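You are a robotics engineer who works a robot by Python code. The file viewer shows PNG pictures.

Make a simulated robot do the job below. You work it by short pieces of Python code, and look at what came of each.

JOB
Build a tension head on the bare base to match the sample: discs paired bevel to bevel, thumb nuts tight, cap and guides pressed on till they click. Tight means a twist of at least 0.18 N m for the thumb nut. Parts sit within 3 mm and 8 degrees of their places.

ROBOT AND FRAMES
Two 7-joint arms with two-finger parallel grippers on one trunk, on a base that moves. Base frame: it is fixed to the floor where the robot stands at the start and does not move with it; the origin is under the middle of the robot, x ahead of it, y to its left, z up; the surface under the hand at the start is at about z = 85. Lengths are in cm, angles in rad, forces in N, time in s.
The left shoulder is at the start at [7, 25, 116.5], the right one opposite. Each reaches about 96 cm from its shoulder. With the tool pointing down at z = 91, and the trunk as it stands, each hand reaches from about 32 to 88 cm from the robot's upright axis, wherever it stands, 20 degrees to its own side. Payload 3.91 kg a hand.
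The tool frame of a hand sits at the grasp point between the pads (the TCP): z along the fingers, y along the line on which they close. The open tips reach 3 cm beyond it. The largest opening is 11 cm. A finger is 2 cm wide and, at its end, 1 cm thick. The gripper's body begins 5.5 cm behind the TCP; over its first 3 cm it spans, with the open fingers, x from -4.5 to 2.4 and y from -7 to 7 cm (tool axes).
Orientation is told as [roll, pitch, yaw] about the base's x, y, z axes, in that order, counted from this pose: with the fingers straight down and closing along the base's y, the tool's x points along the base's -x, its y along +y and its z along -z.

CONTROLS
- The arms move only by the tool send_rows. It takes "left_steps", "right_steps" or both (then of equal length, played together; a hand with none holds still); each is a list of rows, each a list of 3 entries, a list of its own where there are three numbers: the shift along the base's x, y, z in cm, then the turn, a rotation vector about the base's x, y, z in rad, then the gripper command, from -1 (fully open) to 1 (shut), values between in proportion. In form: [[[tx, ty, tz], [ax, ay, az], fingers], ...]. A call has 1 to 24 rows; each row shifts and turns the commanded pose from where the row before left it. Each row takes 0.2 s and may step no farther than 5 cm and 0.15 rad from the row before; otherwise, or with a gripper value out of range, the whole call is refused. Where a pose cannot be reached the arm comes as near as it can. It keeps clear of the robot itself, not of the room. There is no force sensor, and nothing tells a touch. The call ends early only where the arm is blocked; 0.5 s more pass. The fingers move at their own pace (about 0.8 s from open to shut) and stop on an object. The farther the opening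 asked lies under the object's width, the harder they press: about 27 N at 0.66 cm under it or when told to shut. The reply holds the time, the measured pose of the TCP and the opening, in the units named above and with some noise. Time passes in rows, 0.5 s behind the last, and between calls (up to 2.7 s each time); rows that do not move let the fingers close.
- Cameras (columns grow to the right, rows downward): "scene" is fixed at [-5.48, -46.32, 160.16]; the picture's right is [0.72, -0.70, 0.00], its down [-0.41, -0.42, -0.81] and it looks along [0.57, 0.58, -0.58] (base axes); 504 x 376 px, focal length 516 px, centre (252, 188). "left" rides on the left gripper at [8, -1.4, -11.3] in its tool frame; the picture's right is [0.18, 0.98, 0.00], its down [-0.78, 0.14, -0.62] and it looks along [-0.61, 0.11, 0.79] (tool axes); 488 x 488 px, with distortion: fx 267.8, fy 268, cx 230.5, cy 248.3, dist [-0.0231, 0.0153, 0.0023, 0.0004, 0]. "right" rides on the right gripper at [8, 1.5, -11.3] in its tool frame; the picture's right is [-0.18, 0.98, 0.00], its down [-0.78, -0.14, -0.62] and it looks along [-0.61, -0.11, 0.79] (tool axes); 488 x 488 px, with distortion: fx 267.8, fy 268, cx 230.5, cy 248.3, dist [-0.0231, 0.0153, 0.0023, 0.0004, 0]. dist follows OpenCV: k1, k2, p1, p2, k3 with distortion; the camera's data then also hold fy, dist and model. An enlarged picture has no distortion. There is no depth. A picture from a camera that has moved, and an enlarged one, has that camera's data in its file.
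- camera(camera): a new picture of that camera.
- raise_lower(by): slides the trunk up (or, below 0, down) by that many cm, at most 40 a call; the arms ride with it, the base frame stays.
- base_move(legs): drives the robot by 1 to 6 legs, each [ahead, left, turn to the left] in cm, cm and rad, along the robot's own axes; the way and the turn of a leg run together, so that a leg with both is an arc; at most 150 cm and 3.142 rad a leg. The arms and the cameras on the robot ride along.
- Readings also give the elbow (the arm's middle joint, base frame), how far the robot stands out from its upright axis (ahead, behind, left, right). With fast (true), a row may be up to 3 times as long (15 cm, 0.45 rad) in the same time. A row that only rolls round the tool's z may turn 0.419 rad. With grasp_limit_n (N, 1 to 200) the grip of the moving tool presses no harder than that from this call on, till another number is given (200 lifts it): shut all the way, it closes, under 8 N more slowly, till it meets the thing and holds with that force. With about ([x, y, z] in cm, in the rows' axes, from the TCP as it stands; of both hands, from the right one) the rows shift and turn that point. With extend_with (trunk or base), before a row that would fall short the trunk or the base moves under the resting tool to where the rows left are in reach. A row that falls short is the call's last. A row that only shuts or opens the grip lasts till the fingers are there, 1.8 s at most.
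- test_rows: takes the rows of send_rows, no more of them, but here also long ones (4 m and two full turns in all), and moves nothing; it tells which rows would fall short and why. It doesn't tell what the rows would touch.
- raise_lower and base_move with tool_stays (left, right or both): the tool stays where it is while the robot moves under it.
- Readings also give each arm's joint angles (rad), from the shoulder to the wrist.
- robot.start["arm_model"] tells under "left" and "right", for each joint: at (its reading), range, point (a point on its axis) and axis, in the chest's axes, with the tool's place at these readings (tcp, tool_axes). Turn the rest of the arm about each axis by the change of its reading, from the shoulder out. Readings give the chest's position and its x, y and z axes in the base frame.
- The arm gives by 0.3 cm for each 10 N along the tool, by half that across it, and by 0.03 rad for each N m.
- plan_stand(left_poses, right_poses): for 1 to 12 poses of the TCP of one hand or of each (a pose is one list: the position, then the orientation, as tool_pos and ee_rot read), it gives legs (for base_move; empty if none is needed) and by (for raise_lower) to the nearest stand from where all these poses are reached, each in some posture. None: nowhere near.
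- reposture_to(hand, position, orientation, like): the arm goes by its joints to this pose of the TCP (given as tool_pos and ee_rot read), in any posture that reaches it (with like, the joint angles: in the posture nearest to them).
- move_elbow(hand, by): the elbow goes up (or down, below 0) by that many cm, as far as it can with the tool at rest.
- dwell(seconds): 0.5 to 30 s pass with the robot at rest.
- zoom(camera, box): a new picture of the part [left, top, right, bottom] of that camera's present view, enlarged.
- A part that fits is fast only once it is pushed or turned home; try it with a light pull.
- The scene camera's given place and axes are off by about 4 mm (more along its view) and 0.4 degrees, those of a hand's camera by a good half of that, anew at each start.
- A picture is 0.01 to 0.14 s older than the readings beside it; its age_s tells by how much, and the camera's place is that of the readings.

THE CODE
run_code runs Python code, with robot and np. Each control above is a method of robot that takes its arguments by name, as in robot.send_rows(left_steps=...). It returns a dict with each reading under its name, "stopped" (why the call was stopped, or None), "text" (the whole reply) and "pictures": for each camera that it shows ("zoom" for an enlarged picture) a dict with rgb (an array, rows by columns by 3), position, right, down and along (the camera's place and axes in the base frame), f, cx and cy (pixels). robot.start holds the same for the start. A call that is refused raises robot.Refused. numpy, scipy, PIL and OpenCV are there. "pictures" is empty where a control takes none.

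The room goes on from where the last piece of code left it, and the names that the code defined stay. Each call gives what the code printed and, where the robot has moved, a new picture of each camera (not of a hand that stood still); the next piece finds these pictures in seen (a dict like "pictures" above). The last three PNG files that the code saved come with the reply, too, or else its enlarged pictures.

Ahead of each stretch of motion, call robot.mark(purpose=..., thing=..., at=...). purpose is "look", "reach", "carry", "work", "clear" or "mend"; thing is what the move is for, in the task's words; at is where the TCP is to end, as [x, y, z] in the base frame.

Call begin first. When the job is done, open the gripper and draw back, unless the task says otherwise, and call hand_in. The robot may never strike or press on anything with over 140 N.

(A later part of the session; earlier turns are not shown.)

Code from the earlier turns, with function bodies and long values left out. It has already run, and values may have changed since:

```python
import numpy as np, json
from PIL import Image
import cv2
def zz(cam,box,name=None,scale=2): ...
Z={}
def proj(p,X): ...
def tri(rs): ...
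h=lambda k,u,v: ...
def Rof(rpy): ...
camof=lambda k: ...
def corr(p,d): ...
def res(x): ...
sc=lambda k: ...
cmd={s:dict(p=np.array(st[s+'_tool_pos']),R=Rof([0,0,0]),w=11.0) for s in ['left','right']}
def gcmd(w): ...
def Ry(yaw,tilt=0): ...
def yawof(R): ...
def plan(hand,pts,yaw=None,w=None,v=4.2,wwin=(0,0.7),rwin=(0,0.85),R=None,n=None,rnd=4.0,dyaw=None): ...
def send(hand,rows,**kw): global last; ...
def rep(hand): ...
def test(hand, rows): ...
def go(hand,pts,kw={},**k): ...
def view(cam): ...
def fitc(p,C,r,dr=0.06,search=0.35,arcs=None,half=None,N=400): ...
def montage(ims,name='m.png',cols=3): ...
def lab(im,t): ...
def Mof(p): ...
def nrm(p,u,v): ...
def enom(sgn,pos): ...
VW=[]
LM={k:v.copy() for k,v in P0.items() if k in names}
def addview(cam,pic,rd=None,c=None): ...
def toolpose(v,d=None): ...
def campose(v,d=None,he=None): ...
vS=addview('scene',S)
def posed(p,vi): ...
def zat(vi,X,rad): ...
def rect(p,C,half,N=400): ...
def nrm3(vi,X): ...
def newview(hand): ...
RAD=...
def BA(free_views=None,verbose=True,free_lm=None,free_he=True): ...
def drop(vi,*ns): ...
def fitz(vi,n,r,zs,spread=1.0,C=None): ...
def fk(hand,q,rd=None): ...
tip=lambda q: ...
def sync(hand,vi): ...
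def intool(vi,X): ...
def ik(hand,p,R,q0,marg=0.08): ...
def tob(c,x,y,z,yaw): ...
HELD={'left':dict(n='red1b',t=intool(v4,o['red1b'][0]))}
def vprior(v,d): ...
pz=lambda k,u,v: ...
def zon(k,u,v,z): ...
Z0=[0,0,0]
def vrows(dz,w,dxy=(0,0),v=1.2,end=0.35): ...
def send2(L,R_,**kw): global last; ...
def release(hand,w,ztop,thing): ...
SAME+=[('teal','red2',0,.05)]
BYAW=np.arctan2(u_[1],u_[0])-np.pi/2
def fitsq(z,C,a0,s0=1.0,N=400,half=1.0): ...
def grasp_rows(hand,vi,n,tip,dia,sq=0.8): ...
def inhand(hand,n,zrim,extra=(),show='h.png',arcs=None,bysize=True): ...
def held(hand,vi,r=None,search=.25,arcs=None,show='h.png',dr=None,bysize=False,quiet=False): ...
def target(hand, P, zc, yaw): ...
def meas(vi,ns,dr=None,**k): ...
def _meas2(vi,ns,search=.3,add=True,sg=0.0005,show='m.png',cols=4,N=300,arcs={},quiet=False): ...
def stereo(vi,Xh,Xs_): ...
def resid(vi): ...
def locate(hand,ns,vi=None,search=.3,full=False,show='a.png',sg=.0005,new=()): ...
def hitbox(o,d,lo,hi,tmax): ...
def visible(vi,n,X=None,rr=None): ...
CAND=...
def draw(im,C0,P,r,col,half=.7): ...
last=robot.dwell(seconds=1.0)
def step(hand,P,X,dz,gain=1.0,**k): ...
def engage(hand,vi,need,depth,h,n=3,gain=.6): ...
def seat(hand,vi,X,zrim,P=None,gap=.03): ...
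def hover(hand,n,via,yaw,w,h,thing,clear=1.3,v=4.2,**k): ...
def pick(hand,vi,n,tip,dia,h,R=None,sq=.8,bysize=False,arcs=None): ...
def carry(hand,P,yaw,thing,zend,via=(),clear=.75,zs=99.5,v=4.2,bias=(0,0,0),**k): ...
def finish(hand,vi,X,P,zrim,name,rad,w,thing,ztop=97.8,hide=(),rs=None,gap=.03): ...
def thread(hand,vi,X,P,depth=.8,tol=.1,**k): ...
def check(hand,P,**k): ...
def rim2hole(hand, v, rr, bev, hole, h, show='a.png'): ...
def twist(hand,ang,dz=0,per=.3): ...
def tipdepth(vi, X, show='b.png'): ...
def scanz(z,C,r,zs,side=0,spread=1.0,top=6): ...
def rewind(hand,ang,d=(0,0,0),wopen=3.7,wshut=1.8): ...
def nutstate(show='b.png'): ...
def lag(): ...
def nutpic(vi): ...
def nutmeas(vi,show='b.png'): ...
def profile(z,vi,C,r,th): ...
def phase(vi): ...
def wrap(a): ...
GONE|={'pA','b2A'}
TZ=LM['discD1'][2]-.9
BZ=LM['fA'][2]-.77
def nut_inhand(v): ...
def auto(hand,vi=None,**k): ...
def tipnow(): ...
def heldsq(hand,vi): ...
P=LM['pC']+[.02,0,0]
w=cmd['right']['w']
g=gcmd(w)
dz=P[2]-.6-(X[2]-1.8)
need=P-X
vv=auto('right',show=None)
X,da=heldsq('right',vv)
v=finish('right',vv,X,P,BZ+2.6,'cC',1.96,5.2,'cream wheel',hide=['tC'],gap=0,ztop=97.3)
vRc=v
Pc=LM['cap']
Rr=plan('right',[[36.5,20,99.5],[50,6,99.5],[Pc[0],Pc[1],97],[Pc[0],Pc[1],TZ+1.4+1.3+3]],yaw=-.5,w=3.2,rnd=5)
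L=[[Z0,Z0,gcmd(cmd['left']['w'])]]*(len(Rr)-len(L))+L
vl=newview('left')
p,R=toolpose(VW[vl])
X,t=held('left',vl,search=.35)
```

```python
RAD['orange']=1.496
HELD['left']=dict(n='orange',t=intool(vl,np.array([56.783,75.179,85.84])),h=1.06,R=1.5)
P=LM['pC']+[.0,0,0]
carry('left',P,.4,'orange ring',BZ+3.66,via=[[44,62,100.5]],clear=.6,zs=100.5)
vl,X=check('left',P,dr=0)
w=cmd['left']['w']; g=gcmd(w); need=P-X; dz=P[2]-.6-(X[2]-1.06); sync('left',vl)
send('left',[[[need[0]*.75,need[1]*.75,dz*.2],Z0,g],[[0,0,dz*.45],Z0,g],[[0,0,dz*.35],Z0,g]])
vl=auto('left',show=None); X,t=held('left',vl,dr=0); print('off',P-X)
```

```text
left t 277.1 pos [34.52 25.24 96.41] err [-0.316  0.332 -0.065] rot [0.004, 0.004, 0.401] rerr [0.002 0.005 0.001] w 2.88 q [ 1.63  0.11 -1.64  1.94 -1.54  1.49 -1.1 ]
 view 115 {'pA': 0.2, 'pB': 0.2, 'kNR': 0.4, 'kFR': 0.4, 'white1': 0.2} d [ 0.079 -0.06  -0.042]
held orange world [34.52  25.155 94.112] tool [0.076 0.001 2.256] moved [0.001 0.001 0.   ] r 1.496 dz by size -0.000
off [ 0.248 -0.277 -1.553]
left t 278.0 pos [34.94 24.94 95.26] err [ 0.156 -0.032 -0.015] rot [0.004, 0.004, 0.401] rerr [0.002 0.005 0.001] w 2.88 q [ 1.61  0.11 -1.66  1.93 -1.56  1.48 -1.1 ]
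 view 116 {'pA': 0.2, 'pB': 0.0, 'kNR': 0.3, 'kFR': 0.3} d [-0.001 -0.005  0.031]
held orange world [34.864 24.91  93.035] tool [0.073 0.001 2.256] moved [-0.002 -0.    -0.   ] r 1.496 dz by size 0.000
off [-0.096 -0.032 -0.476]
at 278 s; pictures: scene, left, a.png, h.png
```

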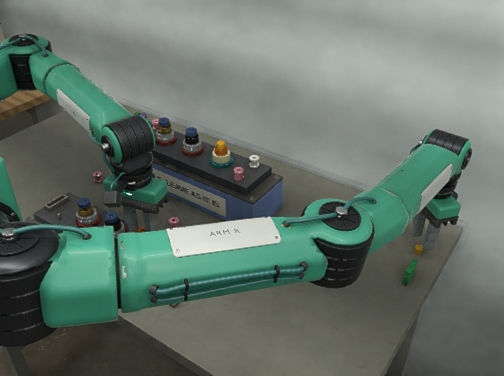

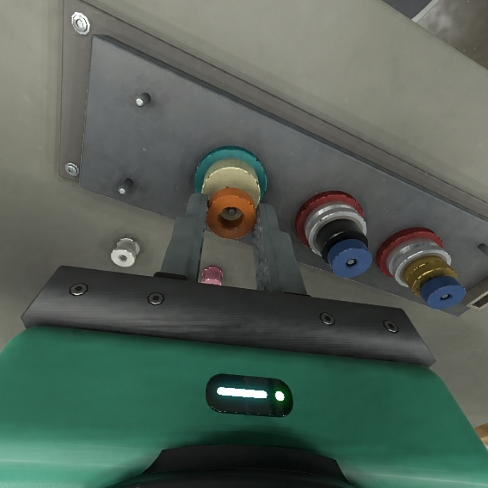

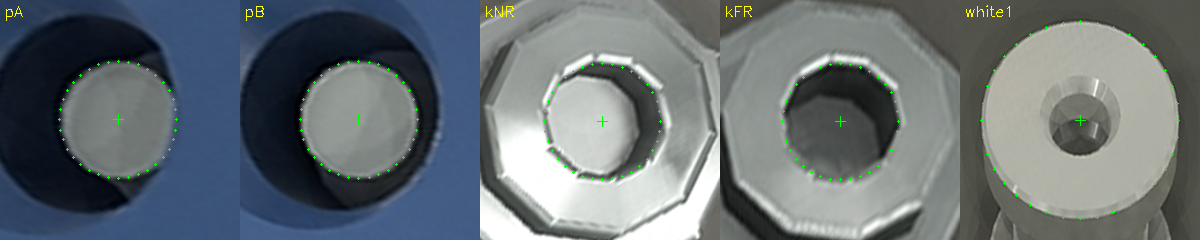

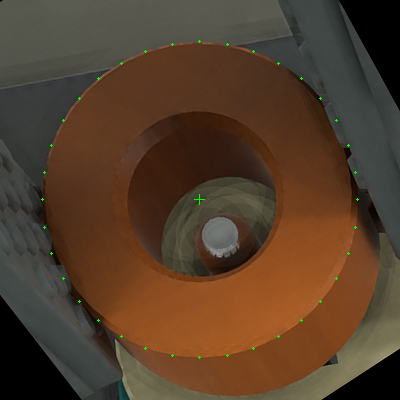

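```python
need=P-X; sync('left',vl); dz=BZ+3.66-X[2]
send('left',[[[need[0]*.7,need[1]*.7,-.1],Z0,g]]+[[[0,0,(dz+.1)/3],Z0,g]]*3)
vl=auto('left',show=None); X,t=held('left',vl,dr=0); gap=X[2]-BZ-3.66; print('off',P-X,'gap',gap)
if gap<.18:
    sync('left',vl); release('left',4.2,97.3,'orange ring'); HELD['left']=None; GONE.add('cC')
    LM['oC']=np.r_[P[:2],BZ+3.66]; RAD['oC']=1.496
    vl=auto('left',new=['oC']); print(LM['oC']); sync('left',vl)
    z=zat(vl,LM['pC'],1.2); Image.fromarray(rect(z,LM['pC'],.5,500)).save('b.png')
```

```text
left t 279.2 pos [34.87 24.98 93.8 ] err [-0.002  0.068  0.083] rot [0.002, 0.004, 0.403] rerr [0.    0.004 0.003] w 2.88 q [ 1.59  0.1  -1.68  1.93 -1.59  1.47 -1.1 ]
 view 117 {'pA': 0.2, 'pB': 0.2, 'kNR': 0.2, 'kFR': 0.3} d [-0.047 -0.051 -0.034]
held orange world [34.749 24.905 91.51 ] tool [ 0.069 -0.001  2.256] moved [-0.006 -0.002 -0.   ] r 1.496 dz by size 0.000
off [ 0.019 -0.027  1.048] gap 0.04965590890800442
left t 280.7 pos [34.96 24.89 97.34] err [ 0.137 -0.039  0.04 ] rot [0.002, 0.004, 0.403] rerr [0.    0.004 0.003] w 4.24 q [ 1.64  0.11 -1.62  1.92 -1.52  1.51 -1.11]
 view 118 {'pA': 0.1, 'pB': 0.2, 'kNR': 0.4, 'kFR': 0.3, 'white1': 0.6} d [ 0.055 -0.023  0.045]
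oC d [-0.026  0.041  0.   ] r 1.500
[34.742 24.919 91.461]
at 281 s; pictures: scene, left, a.png, n.png, b.png
```

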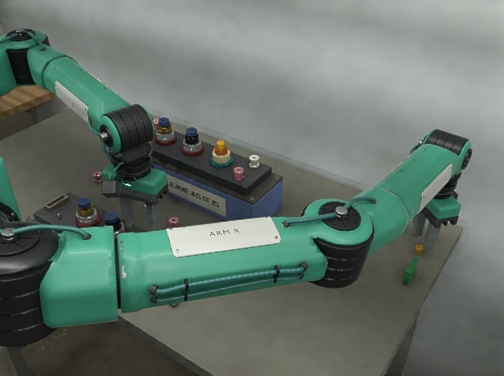

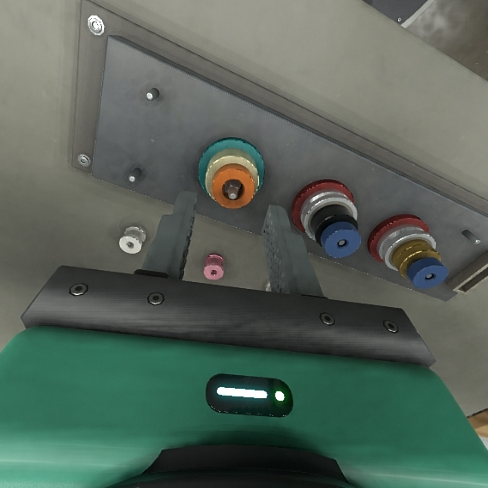

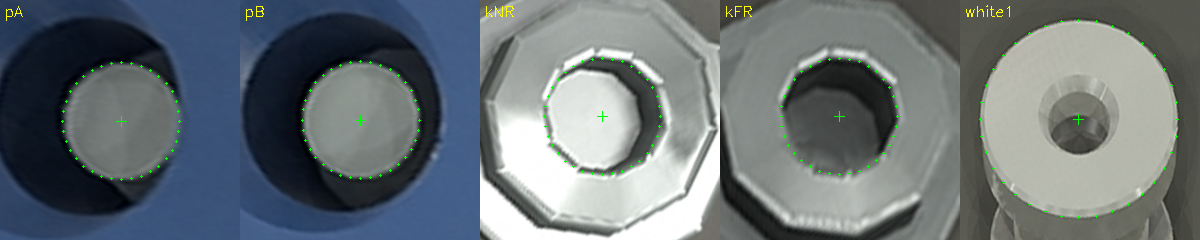

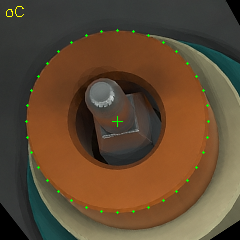

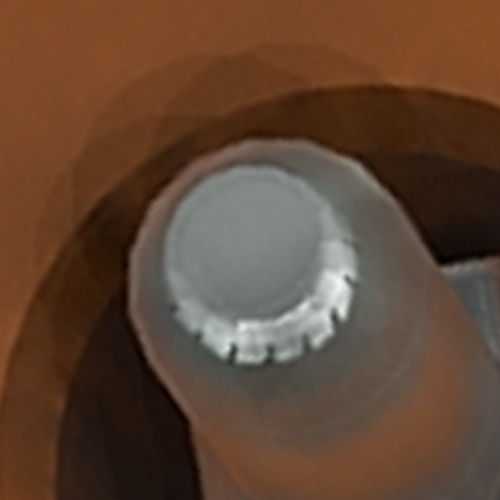

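```python
def look(vi,ns,half=.5,N=400,name='a.png'):
    ims=[]
    for n in ns:
        z=zat(vi,LM[n],half+.4); im=rect(z,LM[n],half,N).copy(); k=N/(2*half)
        for t in np.linspace(0,2*np.pi,24,endpoint=False): cv2.circle(im,(int(N/2+.15*k*np.sin(t)),int(N/2+.15*k*np.cos(t))),1,(255,0,0),-1)
        ims.append(lab(im,n))
    montage(ims,name)
look(vl,['nPR','nWR','pC']); print([(n,LM[n]) for n in ['nPR','nWR','nPL','nWL']])
vr=newview('right'); BA(free_views=[vr],free_lm=[],free_he=False,verbose=False)
z=zat(vr,LM['cap']-[0,0,.6],1.6); Image.fromarray(z['rgb']).resize((976,976),Image.LANCZOS).save('b.png')
zc=zz('scene',[405,236,435,259],'c.png'); zc['vi']=vS
```

```text
[('nPR', array([33.086, 17.458, 89.426])), ('nWR', array([38.981, 18.551, 89.426])), ('nPL', array([33.582, 47.745, 89.425])), ('nWL', array([27.683, 46.668, 89.425]))]
at 281 s; pictures: a.png, b.png, c.png
```

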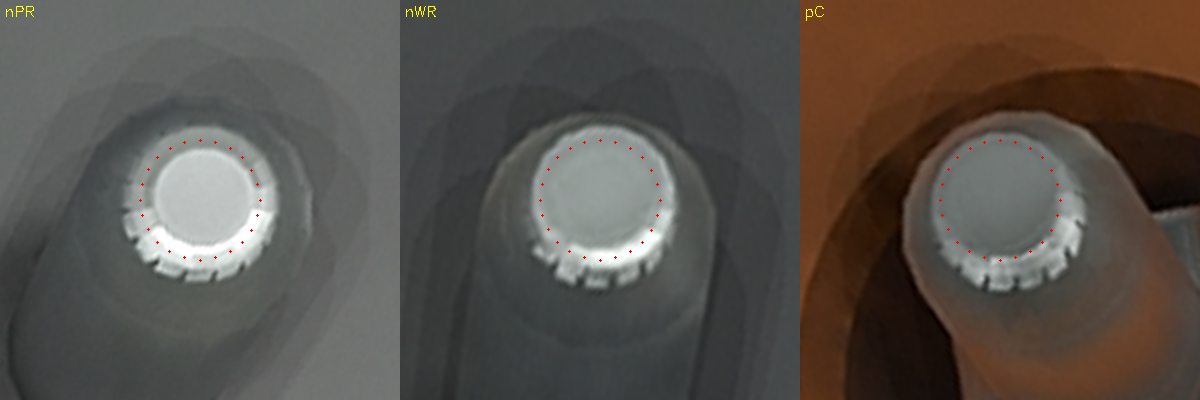

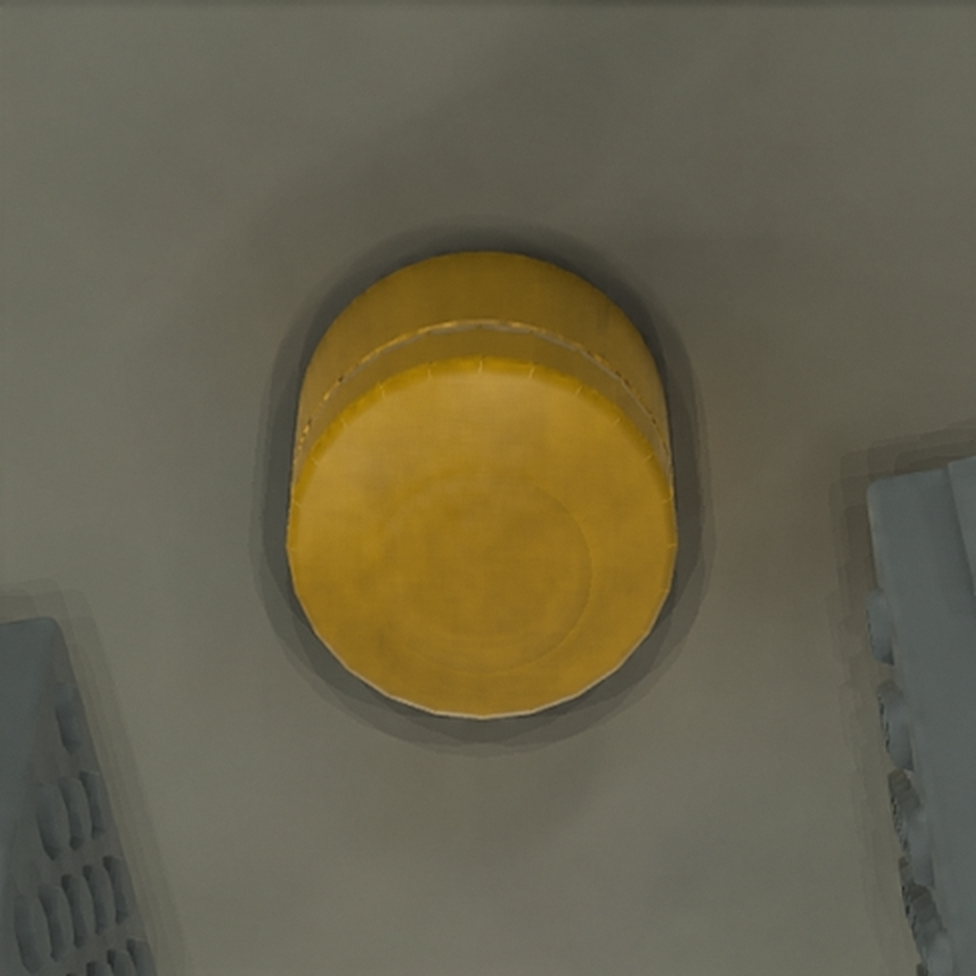

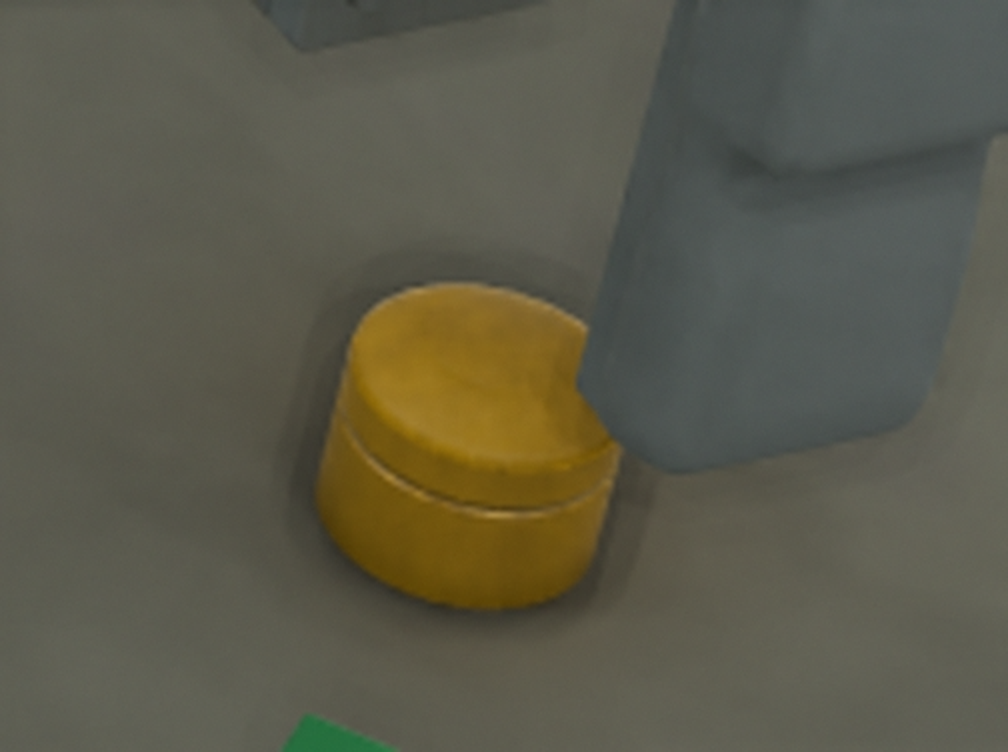

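```python
for i in range(len(VW)): drop(i,'cap')
LM['cap'][2]=TZ+1.27; RAD['cap']=.895
o=meas(vr,['cap'],search=.4,dr=.02,show='a.png',N=500); print(o)
Xc=o['cap'][0]; z=zat(vr,Xc-[0,0,.6],1.6)
print('below rim',[(round(Xc[2]-a,2),b) for a,b in scanz(z,Xc,.895,np.arange(Xc[2]-1.6,Xc[2]+.1,.005),top=4)])
Xs,r_,im=fitc(zc,Xc,.895,dr=.0,search=.3,arcs=[(0,np.pi*1.3)]); print(Xs,stereo(vr,Xc,Xs)); Image.fromarray(im).save('b.png')
print('scene below rim',[(round(Xs[2]-a,2),b) for a,b in scanz(zc,Xs,.895,np.arange(Xs[2]-1.6,Xs[2]+.1,.005),top=4)])
Xs,r_,im=fitc(Z['s2'],LM['Scap']-[0,0,.15],.895,dr=.0,search=.3); Image.fromarray(im).save('c.png')
print('sample cap',Xs,[(round(Xs[2]-a,2),b) for a,b in scanz(Z['s2'],Xs,.895,np.arange(Xs[2]-1.6,Xs[2]+.1,.005),top=4)],'orange',[(round(Xs[2]-a,2),b) for a,b in scanz(Z['s2'],Xs,1.5,np.arange(Xs[2]-2.6,Xs[2]-1,.005),top=3)])
print(toolpose(VW[vr])[0])
```

```text
cap d [-0.072 -0.046  0.   ] r 0.896
{'cap': (array([ 77.608, -12.966,  86.08 ]), np.float64(0.896242397882071))}
below rim [(np.float64(1.21), 0.43), (np.float64(0.4), 0.35), (np.float64(0.28), 0.31), (np.float64(0.0), 0.37)]
[ 77.73  -12.944  86.08 ] (array([ 77.604, -12.966,  86.16 ]), [0.032, 0.032])
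scene below rim [(np.float64(1.27), 0.44), (np.float64(0.48), 0.42), (np.float64(0.4), 0.41), (np.float64(-0.03), 0.35)]
sample cap [ 60.466  29.744 100.772] [(np.float64(1.31), 0.44), (np.float64(1.2), 0.52), (np.float64(0.35), 0.39), (np.float64(-0.04), 0.38)] orange [(np.float64(2.4), 0.55), (np.float64(1.41), 0.44), (np.float64(1.29), 0.41)]
[ 77.787 -13.023  90.792]
at 281 s; pictures: a.png, b.png, c.png
```

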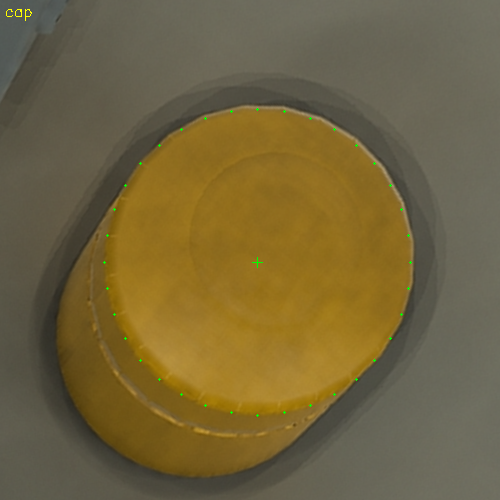

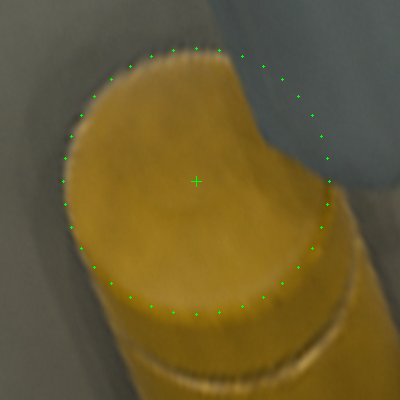

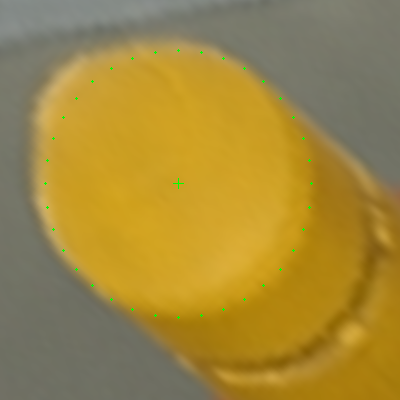

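```python
LM['cap']=np.array([77.62,-12.97,TZ+1.25])
Pp=LM['pink2']; print(Pp)
L=plan('left',[[36.5,31,100.5],[Pp[0]-.5,Pp[1],99],[Pp[0],Pp[1],TZ+2.2+1.4+3]],yaw=BYAW,w=3.6,rnd=5)
Rr=grasp_rows('right',vr,'cap',.22,1.8,sq=1.0); Rr=[[Z0,Z0,gcmd(cmd['right']['w'])]]*(len(L)-len(Rr))+Rr
t=robot.test_rows(left_steps=L,right_steps=Rr)['text']; print(len(Rr),t); assert 'every row' in t
robot.mark(purpose='reach',thing='cap and pink guide',at=[77.6,-13.0,88.0])
send2(L,Rr); GONE.add('cap')
vr=newview('right'); BA(free_views=[vr],free_lm=[],free_he=False,verbose=False)
p,R=toolpose(VW[vr]); HELD['right']=dict(n='cap',t=R.T@(np.r_[p[:2],TZ+1.25]-p),h=1.25,R=.9); RAD['cap']=.896
X,t=held('right',vr,search=.35,dr=.02); print(p[2]-3-TZ)
```

```text
[43.551 57.932 86.971]
13 every row is in reach
left t 284.6 pos [43.42 57.84 91.21] err [-0.131 -0.092 -0.2  ] rot [-0.002, 0.003, 0.188] rerr [-0.003  0.003  0.006] w 3.57 q [ 1.53  0.83 -1.68  1.91 -1.65  1.44 -2.05]
right t 284.6 pos [ 77.72 -12.88  88.09] err [0.1  0.09 0.06] rot [0.0, 0.004, -0.501] rerr [ 0.002  0.004 -0.001] w 1.72 q [ 1.38  0.69 -1.41  0.61 -1.68  1.48 -2.54]
held cap world [ 77.73  -12.899  86.06 ] tool [-0.024 -0.015  1.984] moved [-0.016 -0.015 -0.   ] r 0.898 dz by size 0.026
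0.23449448893035196
at 285 s; pictures: scene, right, left, h.png
```

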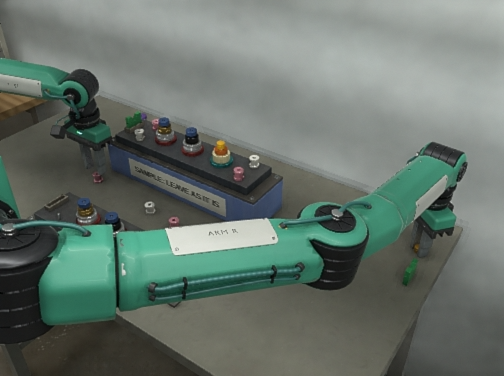

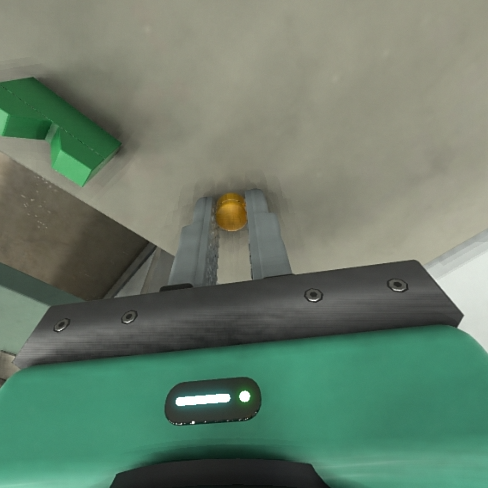

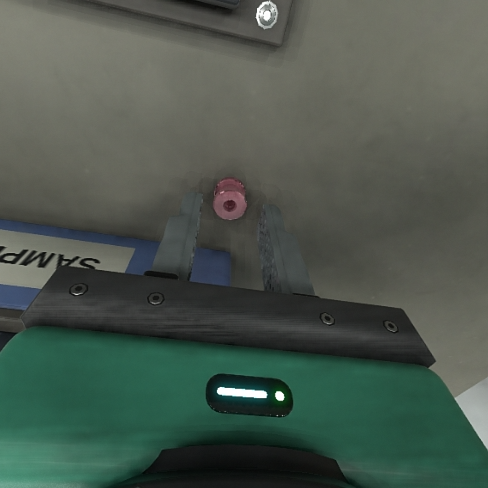

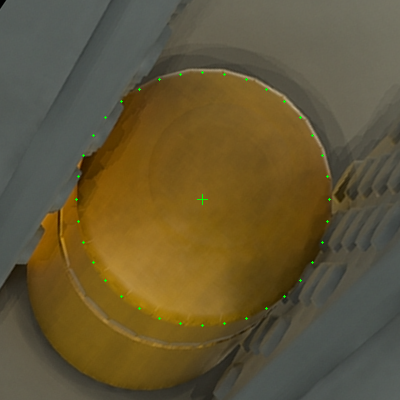

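```python
HELD['right']['t']=t; vrp=vr
zc=zz('scene',[400,222,448,258]); zc['vi']=vS; q=posed(zc,vS); p,R=toolpose(VW[vr]); w2=last['right_width']/2
im=np.array(Image.fromarray(zc['rgb']).resize((1008,752),Image.LANCZOS))
Image.fromarray(im).save('a.png')
for Xt in [(1,w2,3),(-1,w2,3),(1,-w2,3),(-1,-w2,3),(1,w2+.35,3),(1,-w2-.35,3)]:
    u=proj(q,p+R@np.array(Xt))[0]*2; cv2.circle(im,(int(u[0]),int(u[1])),3,(255,0,0),-1); print(Xt,u)
for dz in (0,-1.21):
    for a in np.linspace(0,2*np.pi,40):
        u=proj(q,X+[.896*np.cos(a),.896*np.sin(a),dz])[0]*2; cv2.circle(im,(int(u[0]),int(u[1])),1,(0,255,0),-1)
Image.fromarray(im).save('b.png')
```

```text
(1, 0.86, 3) [254.799 567.182]
(-1, 0.86, 3) [428.684 531.375]
(1, -0.86, 3) [343.432 678.489]
(-1, -0.86, 3) [519.087 641.775]
(1, 1.21, 3) [237.028 544.864]
(1, -1.21, 3) [361.736 701.477]
at 285 s; pictures: a.png, b.png
```

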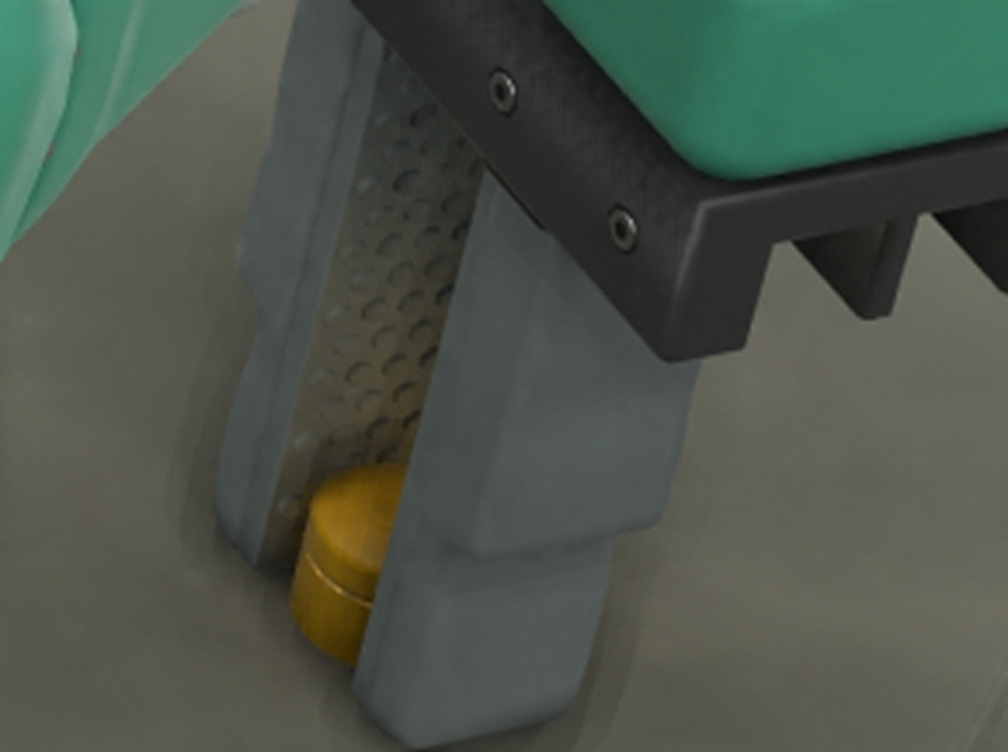

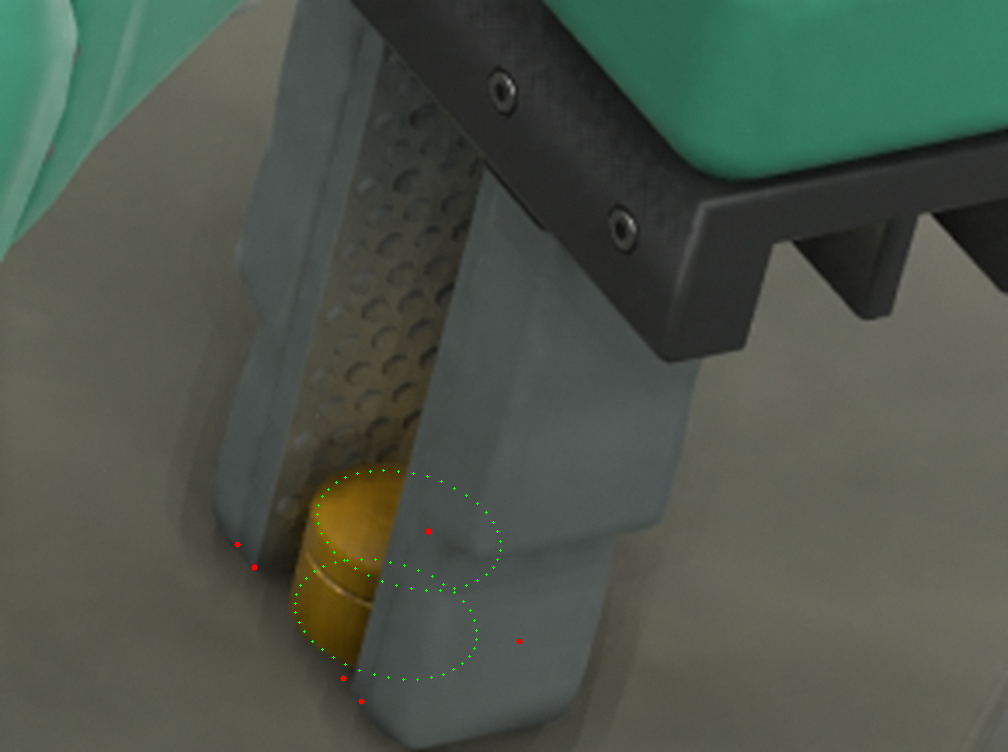

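```python
HELD['right']['t']=np.array([.025,-.007,1.90]); sync('right',vr)
P=LM['pC']+[.01,0,0]; CAND.append('oC')
carry('right',P,0.0,'cap',BZ+4.95,via=[[50,6,99.5]],clear=.75,zs=99.5)
EXTRA={'tC':((-1.2,1.2),.001)}; GONE.add('oC')
vr,X=check('right',P,dr=0)
```

```text
right t 289.4 pos [34.86 24.98 96.28] err [ 0.057  0.095 -0.178] rot [-0.001, 0.001, 0.003] rerr [-0.001  0.001  0.003] w 1.72 q [ 1.42  0.6  -1.45  2.26 -1.65  1.68 -1.31]
 view 121 {'pB': 0.6, 'kNR': 0.4, 'kFR': 1.1} d [-0.012  0.018  0.033]
  with extra {'pB': 0.5, 'kNR': 0.5, 'kFR': 1.1, 'tC': 0.7}
held cap world [34.826 24.99  94.415] tool [ 0.019 -0.002  1.9  ] moved [-0.006  0.005 -0.   ] r 0.896 dz by size 0.000
off [-0.049 -0.112 -1.856]
at 289 s; pictures: scene, right, a.png, h.png
```

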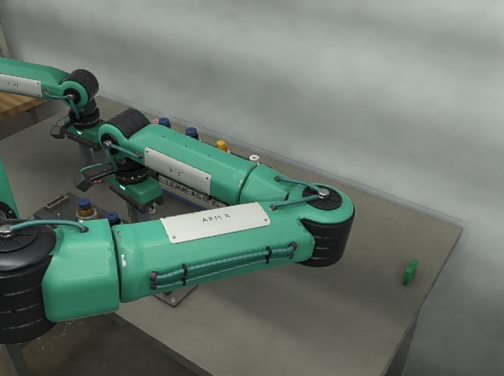

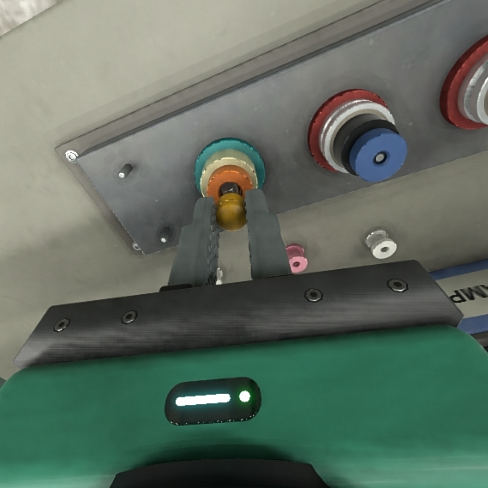

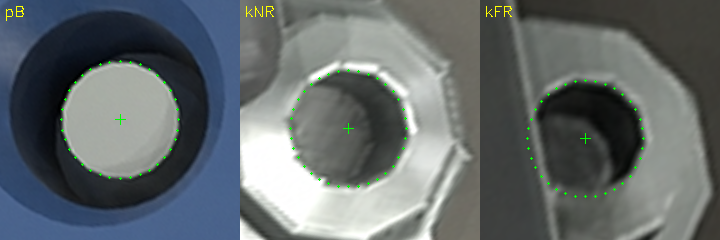

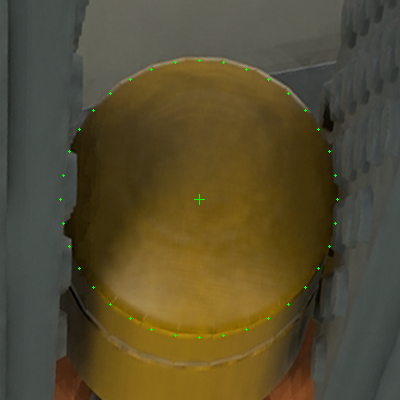

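```python
vr,X,ok=thread('right',vr,X,P,depth=.55,tol=.08,dr=0); print(ok,'depth',P[2]-X[2]+1.25)
```

```text
right t 290.2 pos [34.86 24.72 95.93] err [ 0.091 -0.087 -0.172] rot [-0.001, 0.001, 0.003] rerr [-0.001  0.001  0.003] w 1.72 q [ 1.42  0.61 -1.46  2.27 -1.66  1.67 -1.31]
 view 122 {'pB': 0.4, 'kNR': 0.4, 'kFR': 0.4} d [-0.07  -0.009 -0.067]
  with extra {'pB': 0.3, 'kNR': 0.5, 'kFR': 0.3, 'tC': 0.7}
  asked [-0.034 -0.079 -0.356] got [-0.057 -0.287 -0.451] off [ 0.009  0.174 -1.405] slip [ 0.002 -0.    -0.   ]
right t 291.1 pos [34.71 24.91 95.79] err [-0.064 -0.001 -0.272] rot [-0.001, 0.001, 0.003] rerr [-0.001  0.001  0.003] w 1.72 q [ 1.41  0.6  -1.46  2.26 -1.66  1.67 -1.31]
 view 123 {'pB': 0.1, 'kNR': 0.5, 'kFR': 0.4} d [ 0.14   0.001 -0.034]
  with extra {'pB': 0.1, 'kNR': 0.6, 'kFR': 0.4, 'tC': 0.6}
  asked [ 0.005  0.105 -0.04 ] got [ 0.06   0.199 -0.107] off [-0.051 -0.025 -1.299] slip [ 0.002 -0.001  0.   ]
right t 292.3 pos [34.63 24.82 95.34] err [-0.193 -0.076  0.182] rot [-0.001, 0.001, 0.003] rerr [-0.001  0.001  0.003] w 1.72 q [ 1.41  0.61 -1.47  2.27 -1.67  1.67 -1.31]
 view 124 {'pB': 0.1, 'kNR': 0.3} d [ 0.103  0.054 -0.05 ]
  with extra {'pB': 0.1, 'kNR': 0.4, 'tC': 0.7}
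held cap world [34.712 24.865 93.391] tool [ 0.02  -0.003  1.9  ] moved [ 0.001 -0.001  0.   ] r 0.896 dz by size 0.000
off [ 0.065  0.013 -0.833] short 0.13
True depth 0.41712346256592525
at 292 s; pictures: scene, right, h.png
```

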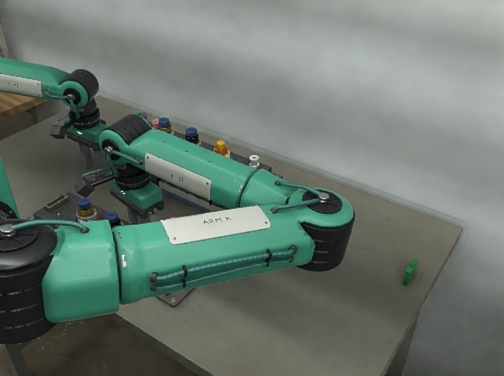

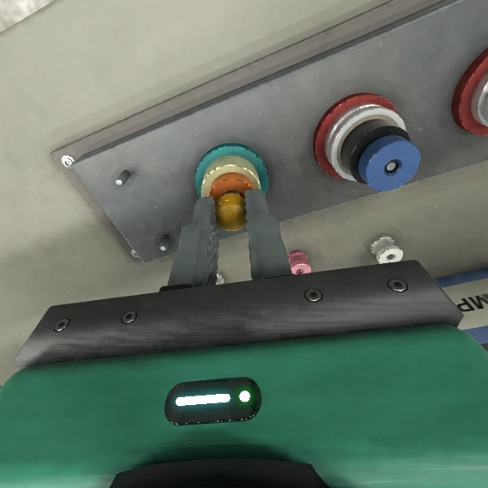

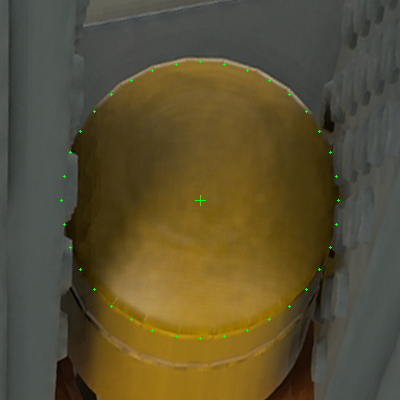

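```python
def press(hand,vi,X,P,zseat,over,dxy=None,n=4,**k):
    sync(hand,vi); g=gcmd(cmd[hand]['w']); d=np.clip((P-X)[:2]*.5,-.05,.05) if dxy is None else dxy; dz=zseat-over-X[2]
    send(hand,[[[d[0],d[1],dz/n],Z0,g]]+[[[0,0,dz/n],Z0,g]]*(n-1))
    vi=auto(hand,show=None); X2,t=held(hand,vi,**k)
    print('above seat %.3f'%(X2[2]-zseat),'off',(P-X2)[:2],'force ~%.0f N'%((toolpose(VW[vi])[0][2]-cmd[hand]['p'][2])/.03)); return vi,X2
robot.mark(purpose='work',thing='cap',at=[34.8,24.9,94.6])
ZC=BZ+3.7+1.25
vr,X=press('right',vr,X,P,ZC,.5,dr=0)
```

```text
right t 293.4 pos [34.98 24.8  94.82] err [ 0.215 -0.078  0.669] rot [-0.001, 0.001, 0.001] rerr [-0.001  0.001  0.001] w 1.72 q [ 1.4   0.61 -1.47  2.26 -1.69  1.66 -1.32]
 view 125 {'pB': 0.5, 'kNR': 0.3} d [-0.176  0.101 -0.037]
  with extra {'pB': 0.5, 'kNR': 0.4, 'tC': 1.0}
held cap world [34.782 24.891 92.885] tool [ 0.019 -0.005  1.9  ] moved [ 0.    -0.003  0.   ] r 0.896 dz by size 0.000
above seat 0.134 off [-0.004 -0.013] force ~21 N
at 293 s; pictures: scene, right, h.png
```

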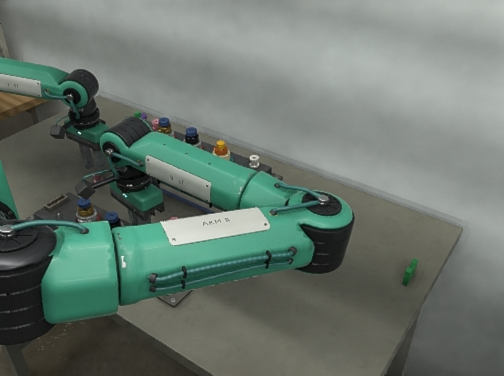

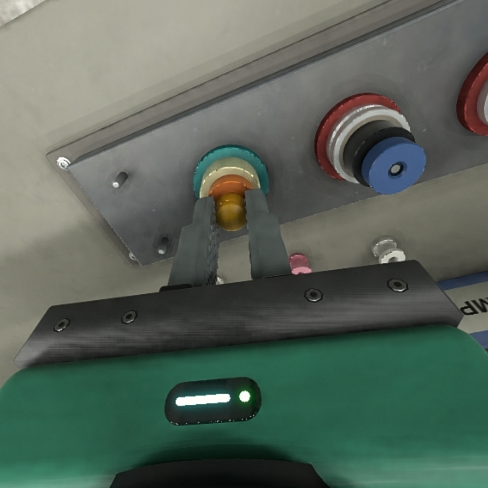

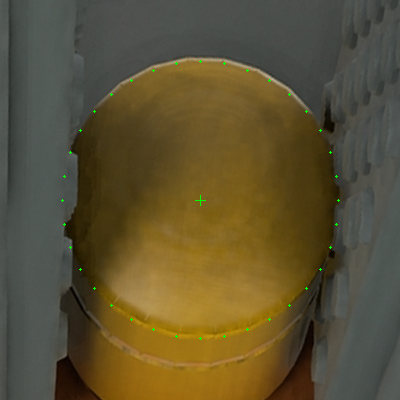

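```python
def push(hand,dz,P,zseat,n=3,**k):
    g=gcmd(cmd[hand]['w']); send(hand,[[[0,0,dz/n],Z0,g]]*n)
    vi=auto(hand,show=None); X2,t=held(hand,vi,**k)
    print('above seat %.3f'%(X2[2]-zseat),'off',(P-X2)[:2],'tcp z %.2f'%toolpose(VW[vi])[0][2]); return vi,X2
vr,X=push('right',-.65,P,ZC,dr=0)
```

```text
right t 294.0 pos [34.76 24.89 94.71] err [-0.005  0.012  1.209] rot [0.001, -0.001, 0.003] rerr [ 0.001 -0.001  0.003] w 1.73 q [ 1.39  0.61 -1.48  2.26 -1.69  1.66 -1.32]
 view 126 {'pB': 0.1, 'kNR': 0.2} d [ 0.041 -0.002 -0.053]
  with extra {'pB': 0.1, 'kNR': 0.4, 'tC': 0.6}
held cap world [34.904 24.856 92.759] tool [-0.099 -0.032  1.9  ] moved [-0.118 -0.03   0.   ] r 0.896 dz by size 0.000
above seat 0.008 off [-0.127  0.022] tcp z 94.66
at 294 s; pictures: scene, h.png
```

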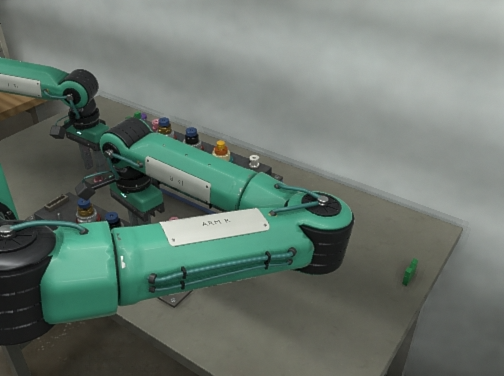

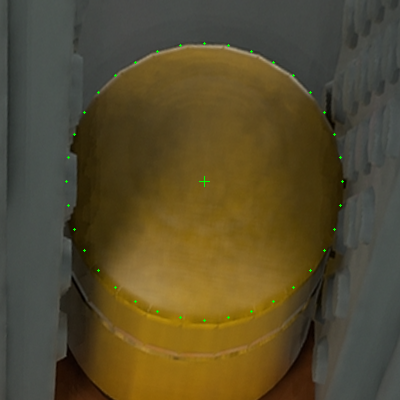

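```python
z=zat(vr,np.r_[P[:2],91.8],2.4); Image.fromarray(z['rgb']).resize((976,976),Image.LANCZOS).save('a.png')
print('cap near',scanz(z,P,.896,np.arange(91.2,93.3,.005),spread=.7,top=6))
print('cap far',scanz(z,P,.896,np.arange(92.5,93.3,.005),1,spread=.7,top=2))
print('orange',scanz(z,LM['oC'],1.498,np.arange(90.2,91.8,.005),spread=.6,top=4))
print('cream',scanz(z,LM['cC'],1.99,np.arange(88.4,90.7,.005),spread=.5,top=4))
# sample, by the scene camera, all on one axis
Xt,rt,im=fitc(Z['s2'],np.r_[LM['Scap'][:2],LM['SpinkR'][2]-2.2+.76],2.6,dr=0,search=.3); print(Xt); Image.fromarray(im).save('b.png')
for r_,lo,hi in [(2.6,95.5,96.8),(1.99,96.3,98.8),(1.498,98.2,99.8),(.896,99.2,101.2)]: print('sample',r_,scanz(Z['s2'],Xt,r_,np.arange(lo,hi,.005),spread=.9,top=5))
```

```text
cap near [(91.6, 0.43), (91.67, 0.63), (92.52, 0.35), (92.59, 0.4), (92.93, 0.33), (93.03, 0.43)]
cap far [(92.89, 0.47), (92.94, 0.57)]
orange [(90.44, 0.46), (90.55, 0.23), (91.46, 0.29), (91.63, 0.23)]
cream [(90.32, 0.03), (90.34, 0.03), (90.39, 0.04), (90.52, 0.35)]
[60.31  29.568 96.58 ]
sample 2.6 [(95.91, 0.42), (96.13, 0.16), (96.35, 0.14), (96.58, 0.6), (96.71, 0.37)]
sample 1.99 [(96.54, 0.26), (96.74, 0.61), (96.97, 0.15), (98.42, 0.41), (98.55, 0.38)]
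sample 1.498 [(98.21, 0.37), (98.51, 0.55), (98.84, 0.14), (99.5, 0.45), (99.62, 0.43)]
sample 0.896 [(99.23, 0.43), (99.6, 0.45), (99.71, 0.53), (100.56, 0.4), (100.96, 0.39)]
at 294 s; pictures: a.png, b.png
```

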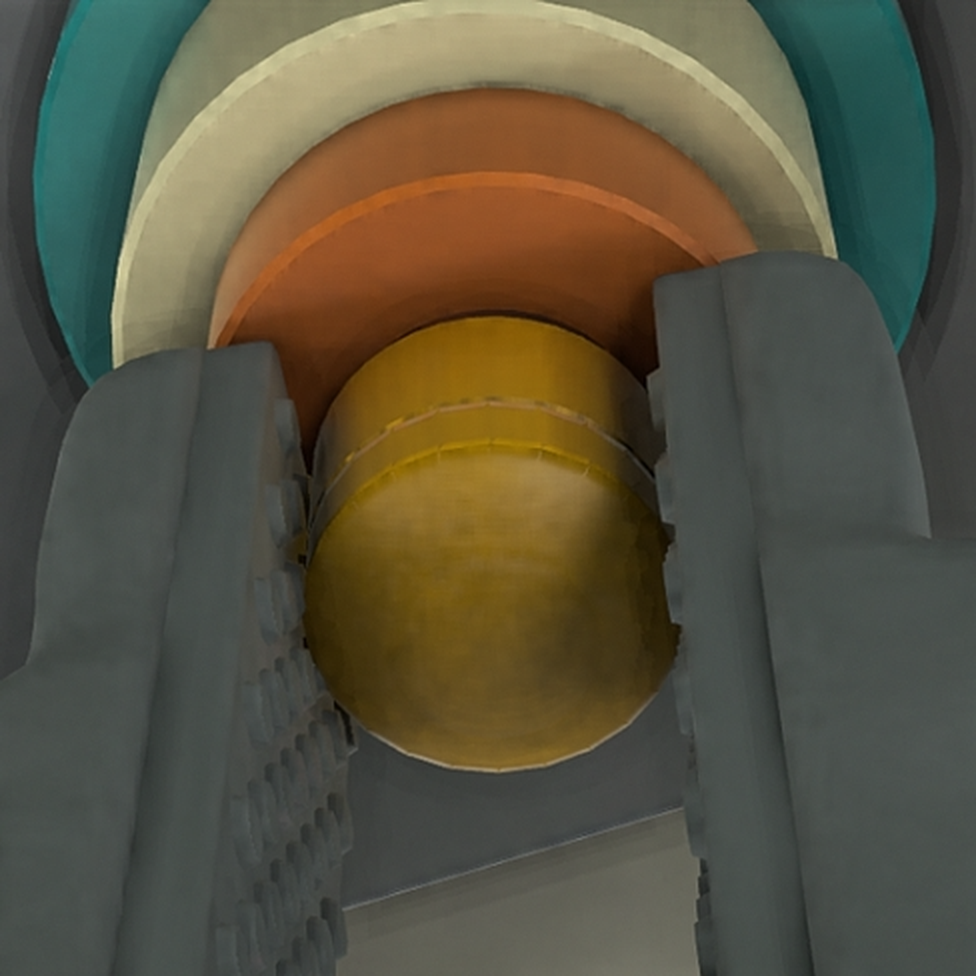

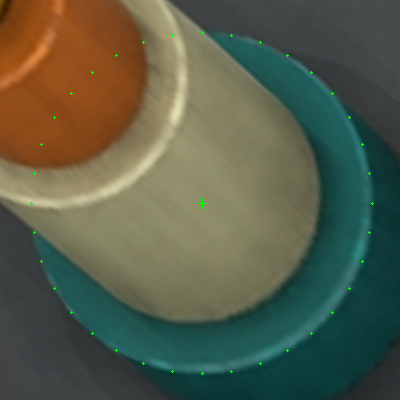

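```python
g=gcmd(cmd['right']['w']); z0=last['right_tool_pos'][2]
send('right',[[[0,0,.45],Z0,g]])
z1=last['right_tool_pos'][2]
send('right',[[Z0,Z0,1.0]]+[[[0,0,.22],Z0,1.0]]*4,grasp_limit_n=4)
print('rose',last['right_tool_pos'][2]-z0,z1-z0)
HELD['right']['t']=np.array([.02,0,2.5]); vr=auto('right',show=None)
z=zat(vr,np.r_[P[:2],91.8],2.4); Image.fromarray(z['rgb']).resize((976,976),Image.LANCZOS).save('a.png')
print('cap near',scanz(z,P,.896,np.arange(91.2,94,.005),spread=.7,top=6)); print('orange',scanz(z,LM['oC'],1.498,np.arange(90.2,91.8,.005),spread=.6,top=4))
```

```text
right t 294.5 pos [34.77 24.9  94.71] err [0.005 0.022 0.759] rot [-0.001, -0.001, 0.003] rerr [-0.001 -0.001  0.003] w 1.72 q [ 1.4   0.6  -1.47  2.26 -1.69  1.66 -1.32]
right t 295.8 pos [34.7  24.9  94.85] err [-0.065  0.022  0.019] rot [-0.001, 0.001, 0.003] rerr [-0.001  0.001  0.003] w 1.76 q [ 1.4   0.6  -1.47  2.26 -1.68  1.66 -1.31]
rose 0.14000000000000057 0.0
 view 127 {'pB': 0.1, 'kNR': 0.3} d [ 0.083  0.035 -0.048]
  with extra {'pB': 0.1, 'kNR': 0.4, 'tC': 0.5}
cap near [(91.71, 0.38), (91.84, 0.49), (92.72, 0.35), (93.13, 0.37), (93.15, 0.38), (93.18, 0.38)]
orange [(90.45, 0.51), (90.54, 0.24), (91.46, 0.31), (91.63, 0.28)]
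at 296 s; pictures: scene, a.png
```

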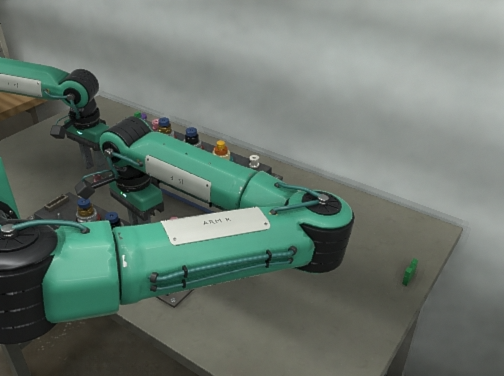

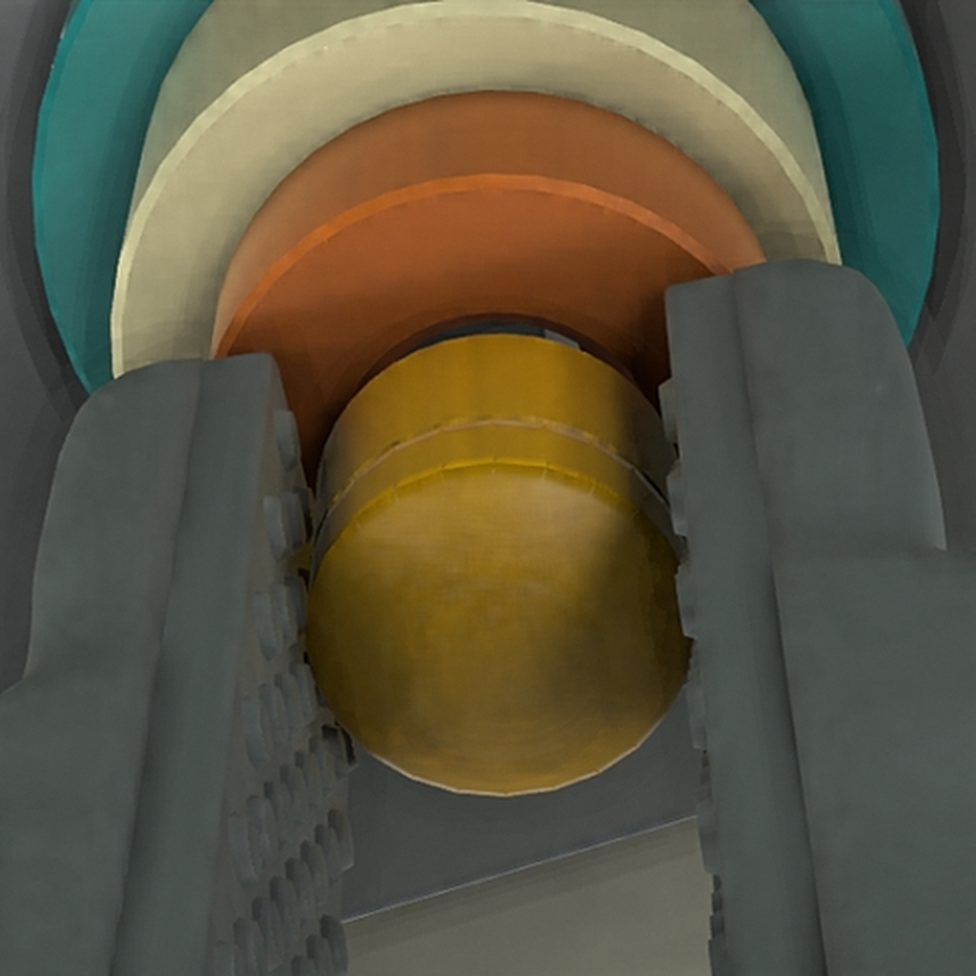

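```python
send('right',[[[0,0,.25],Z0,1.0]]*3)
vr=auto('right',show=None)
z=zat(vr,np.r_[P[:2],91.8],2.4); Image.fromarray(z['rgb']).resize((976,976),Image.LANCZOS).save('a.png')
print(toolpose(VW[vr])[0]); print('cap near',scanz(z,P,.896,np.arange(91.2,94.2,.005),spread=.7,top=6))
```

```text
right t 296.7 pos [34.84 24.92 95.51] err [ 0.075  0.042 -0.071] rot [-0.001, 0.001, 0.003] rerr [-0.001  0.001  0.003] w 1.77 q [ 1.41  0.6  -1.46  2.26 -1.67  1.67 -1.31]
 view 128 {'pB': 0.3, 'kNR': 0.4} d [ 0.043  0.011 -0.017]
  with extra {'pB': 0.3, 'kNR': 0.5, 'tC': 0.8}
[34.882 24.928 95.496]
cap near [(91.61, 0.26), (91.73, 0.32), (92.72, 0.4), (93.59, 0.35), (93.62, 0.34), (94.02, 0.38)]
at 297 s; pictures: scene, right, a.png
```

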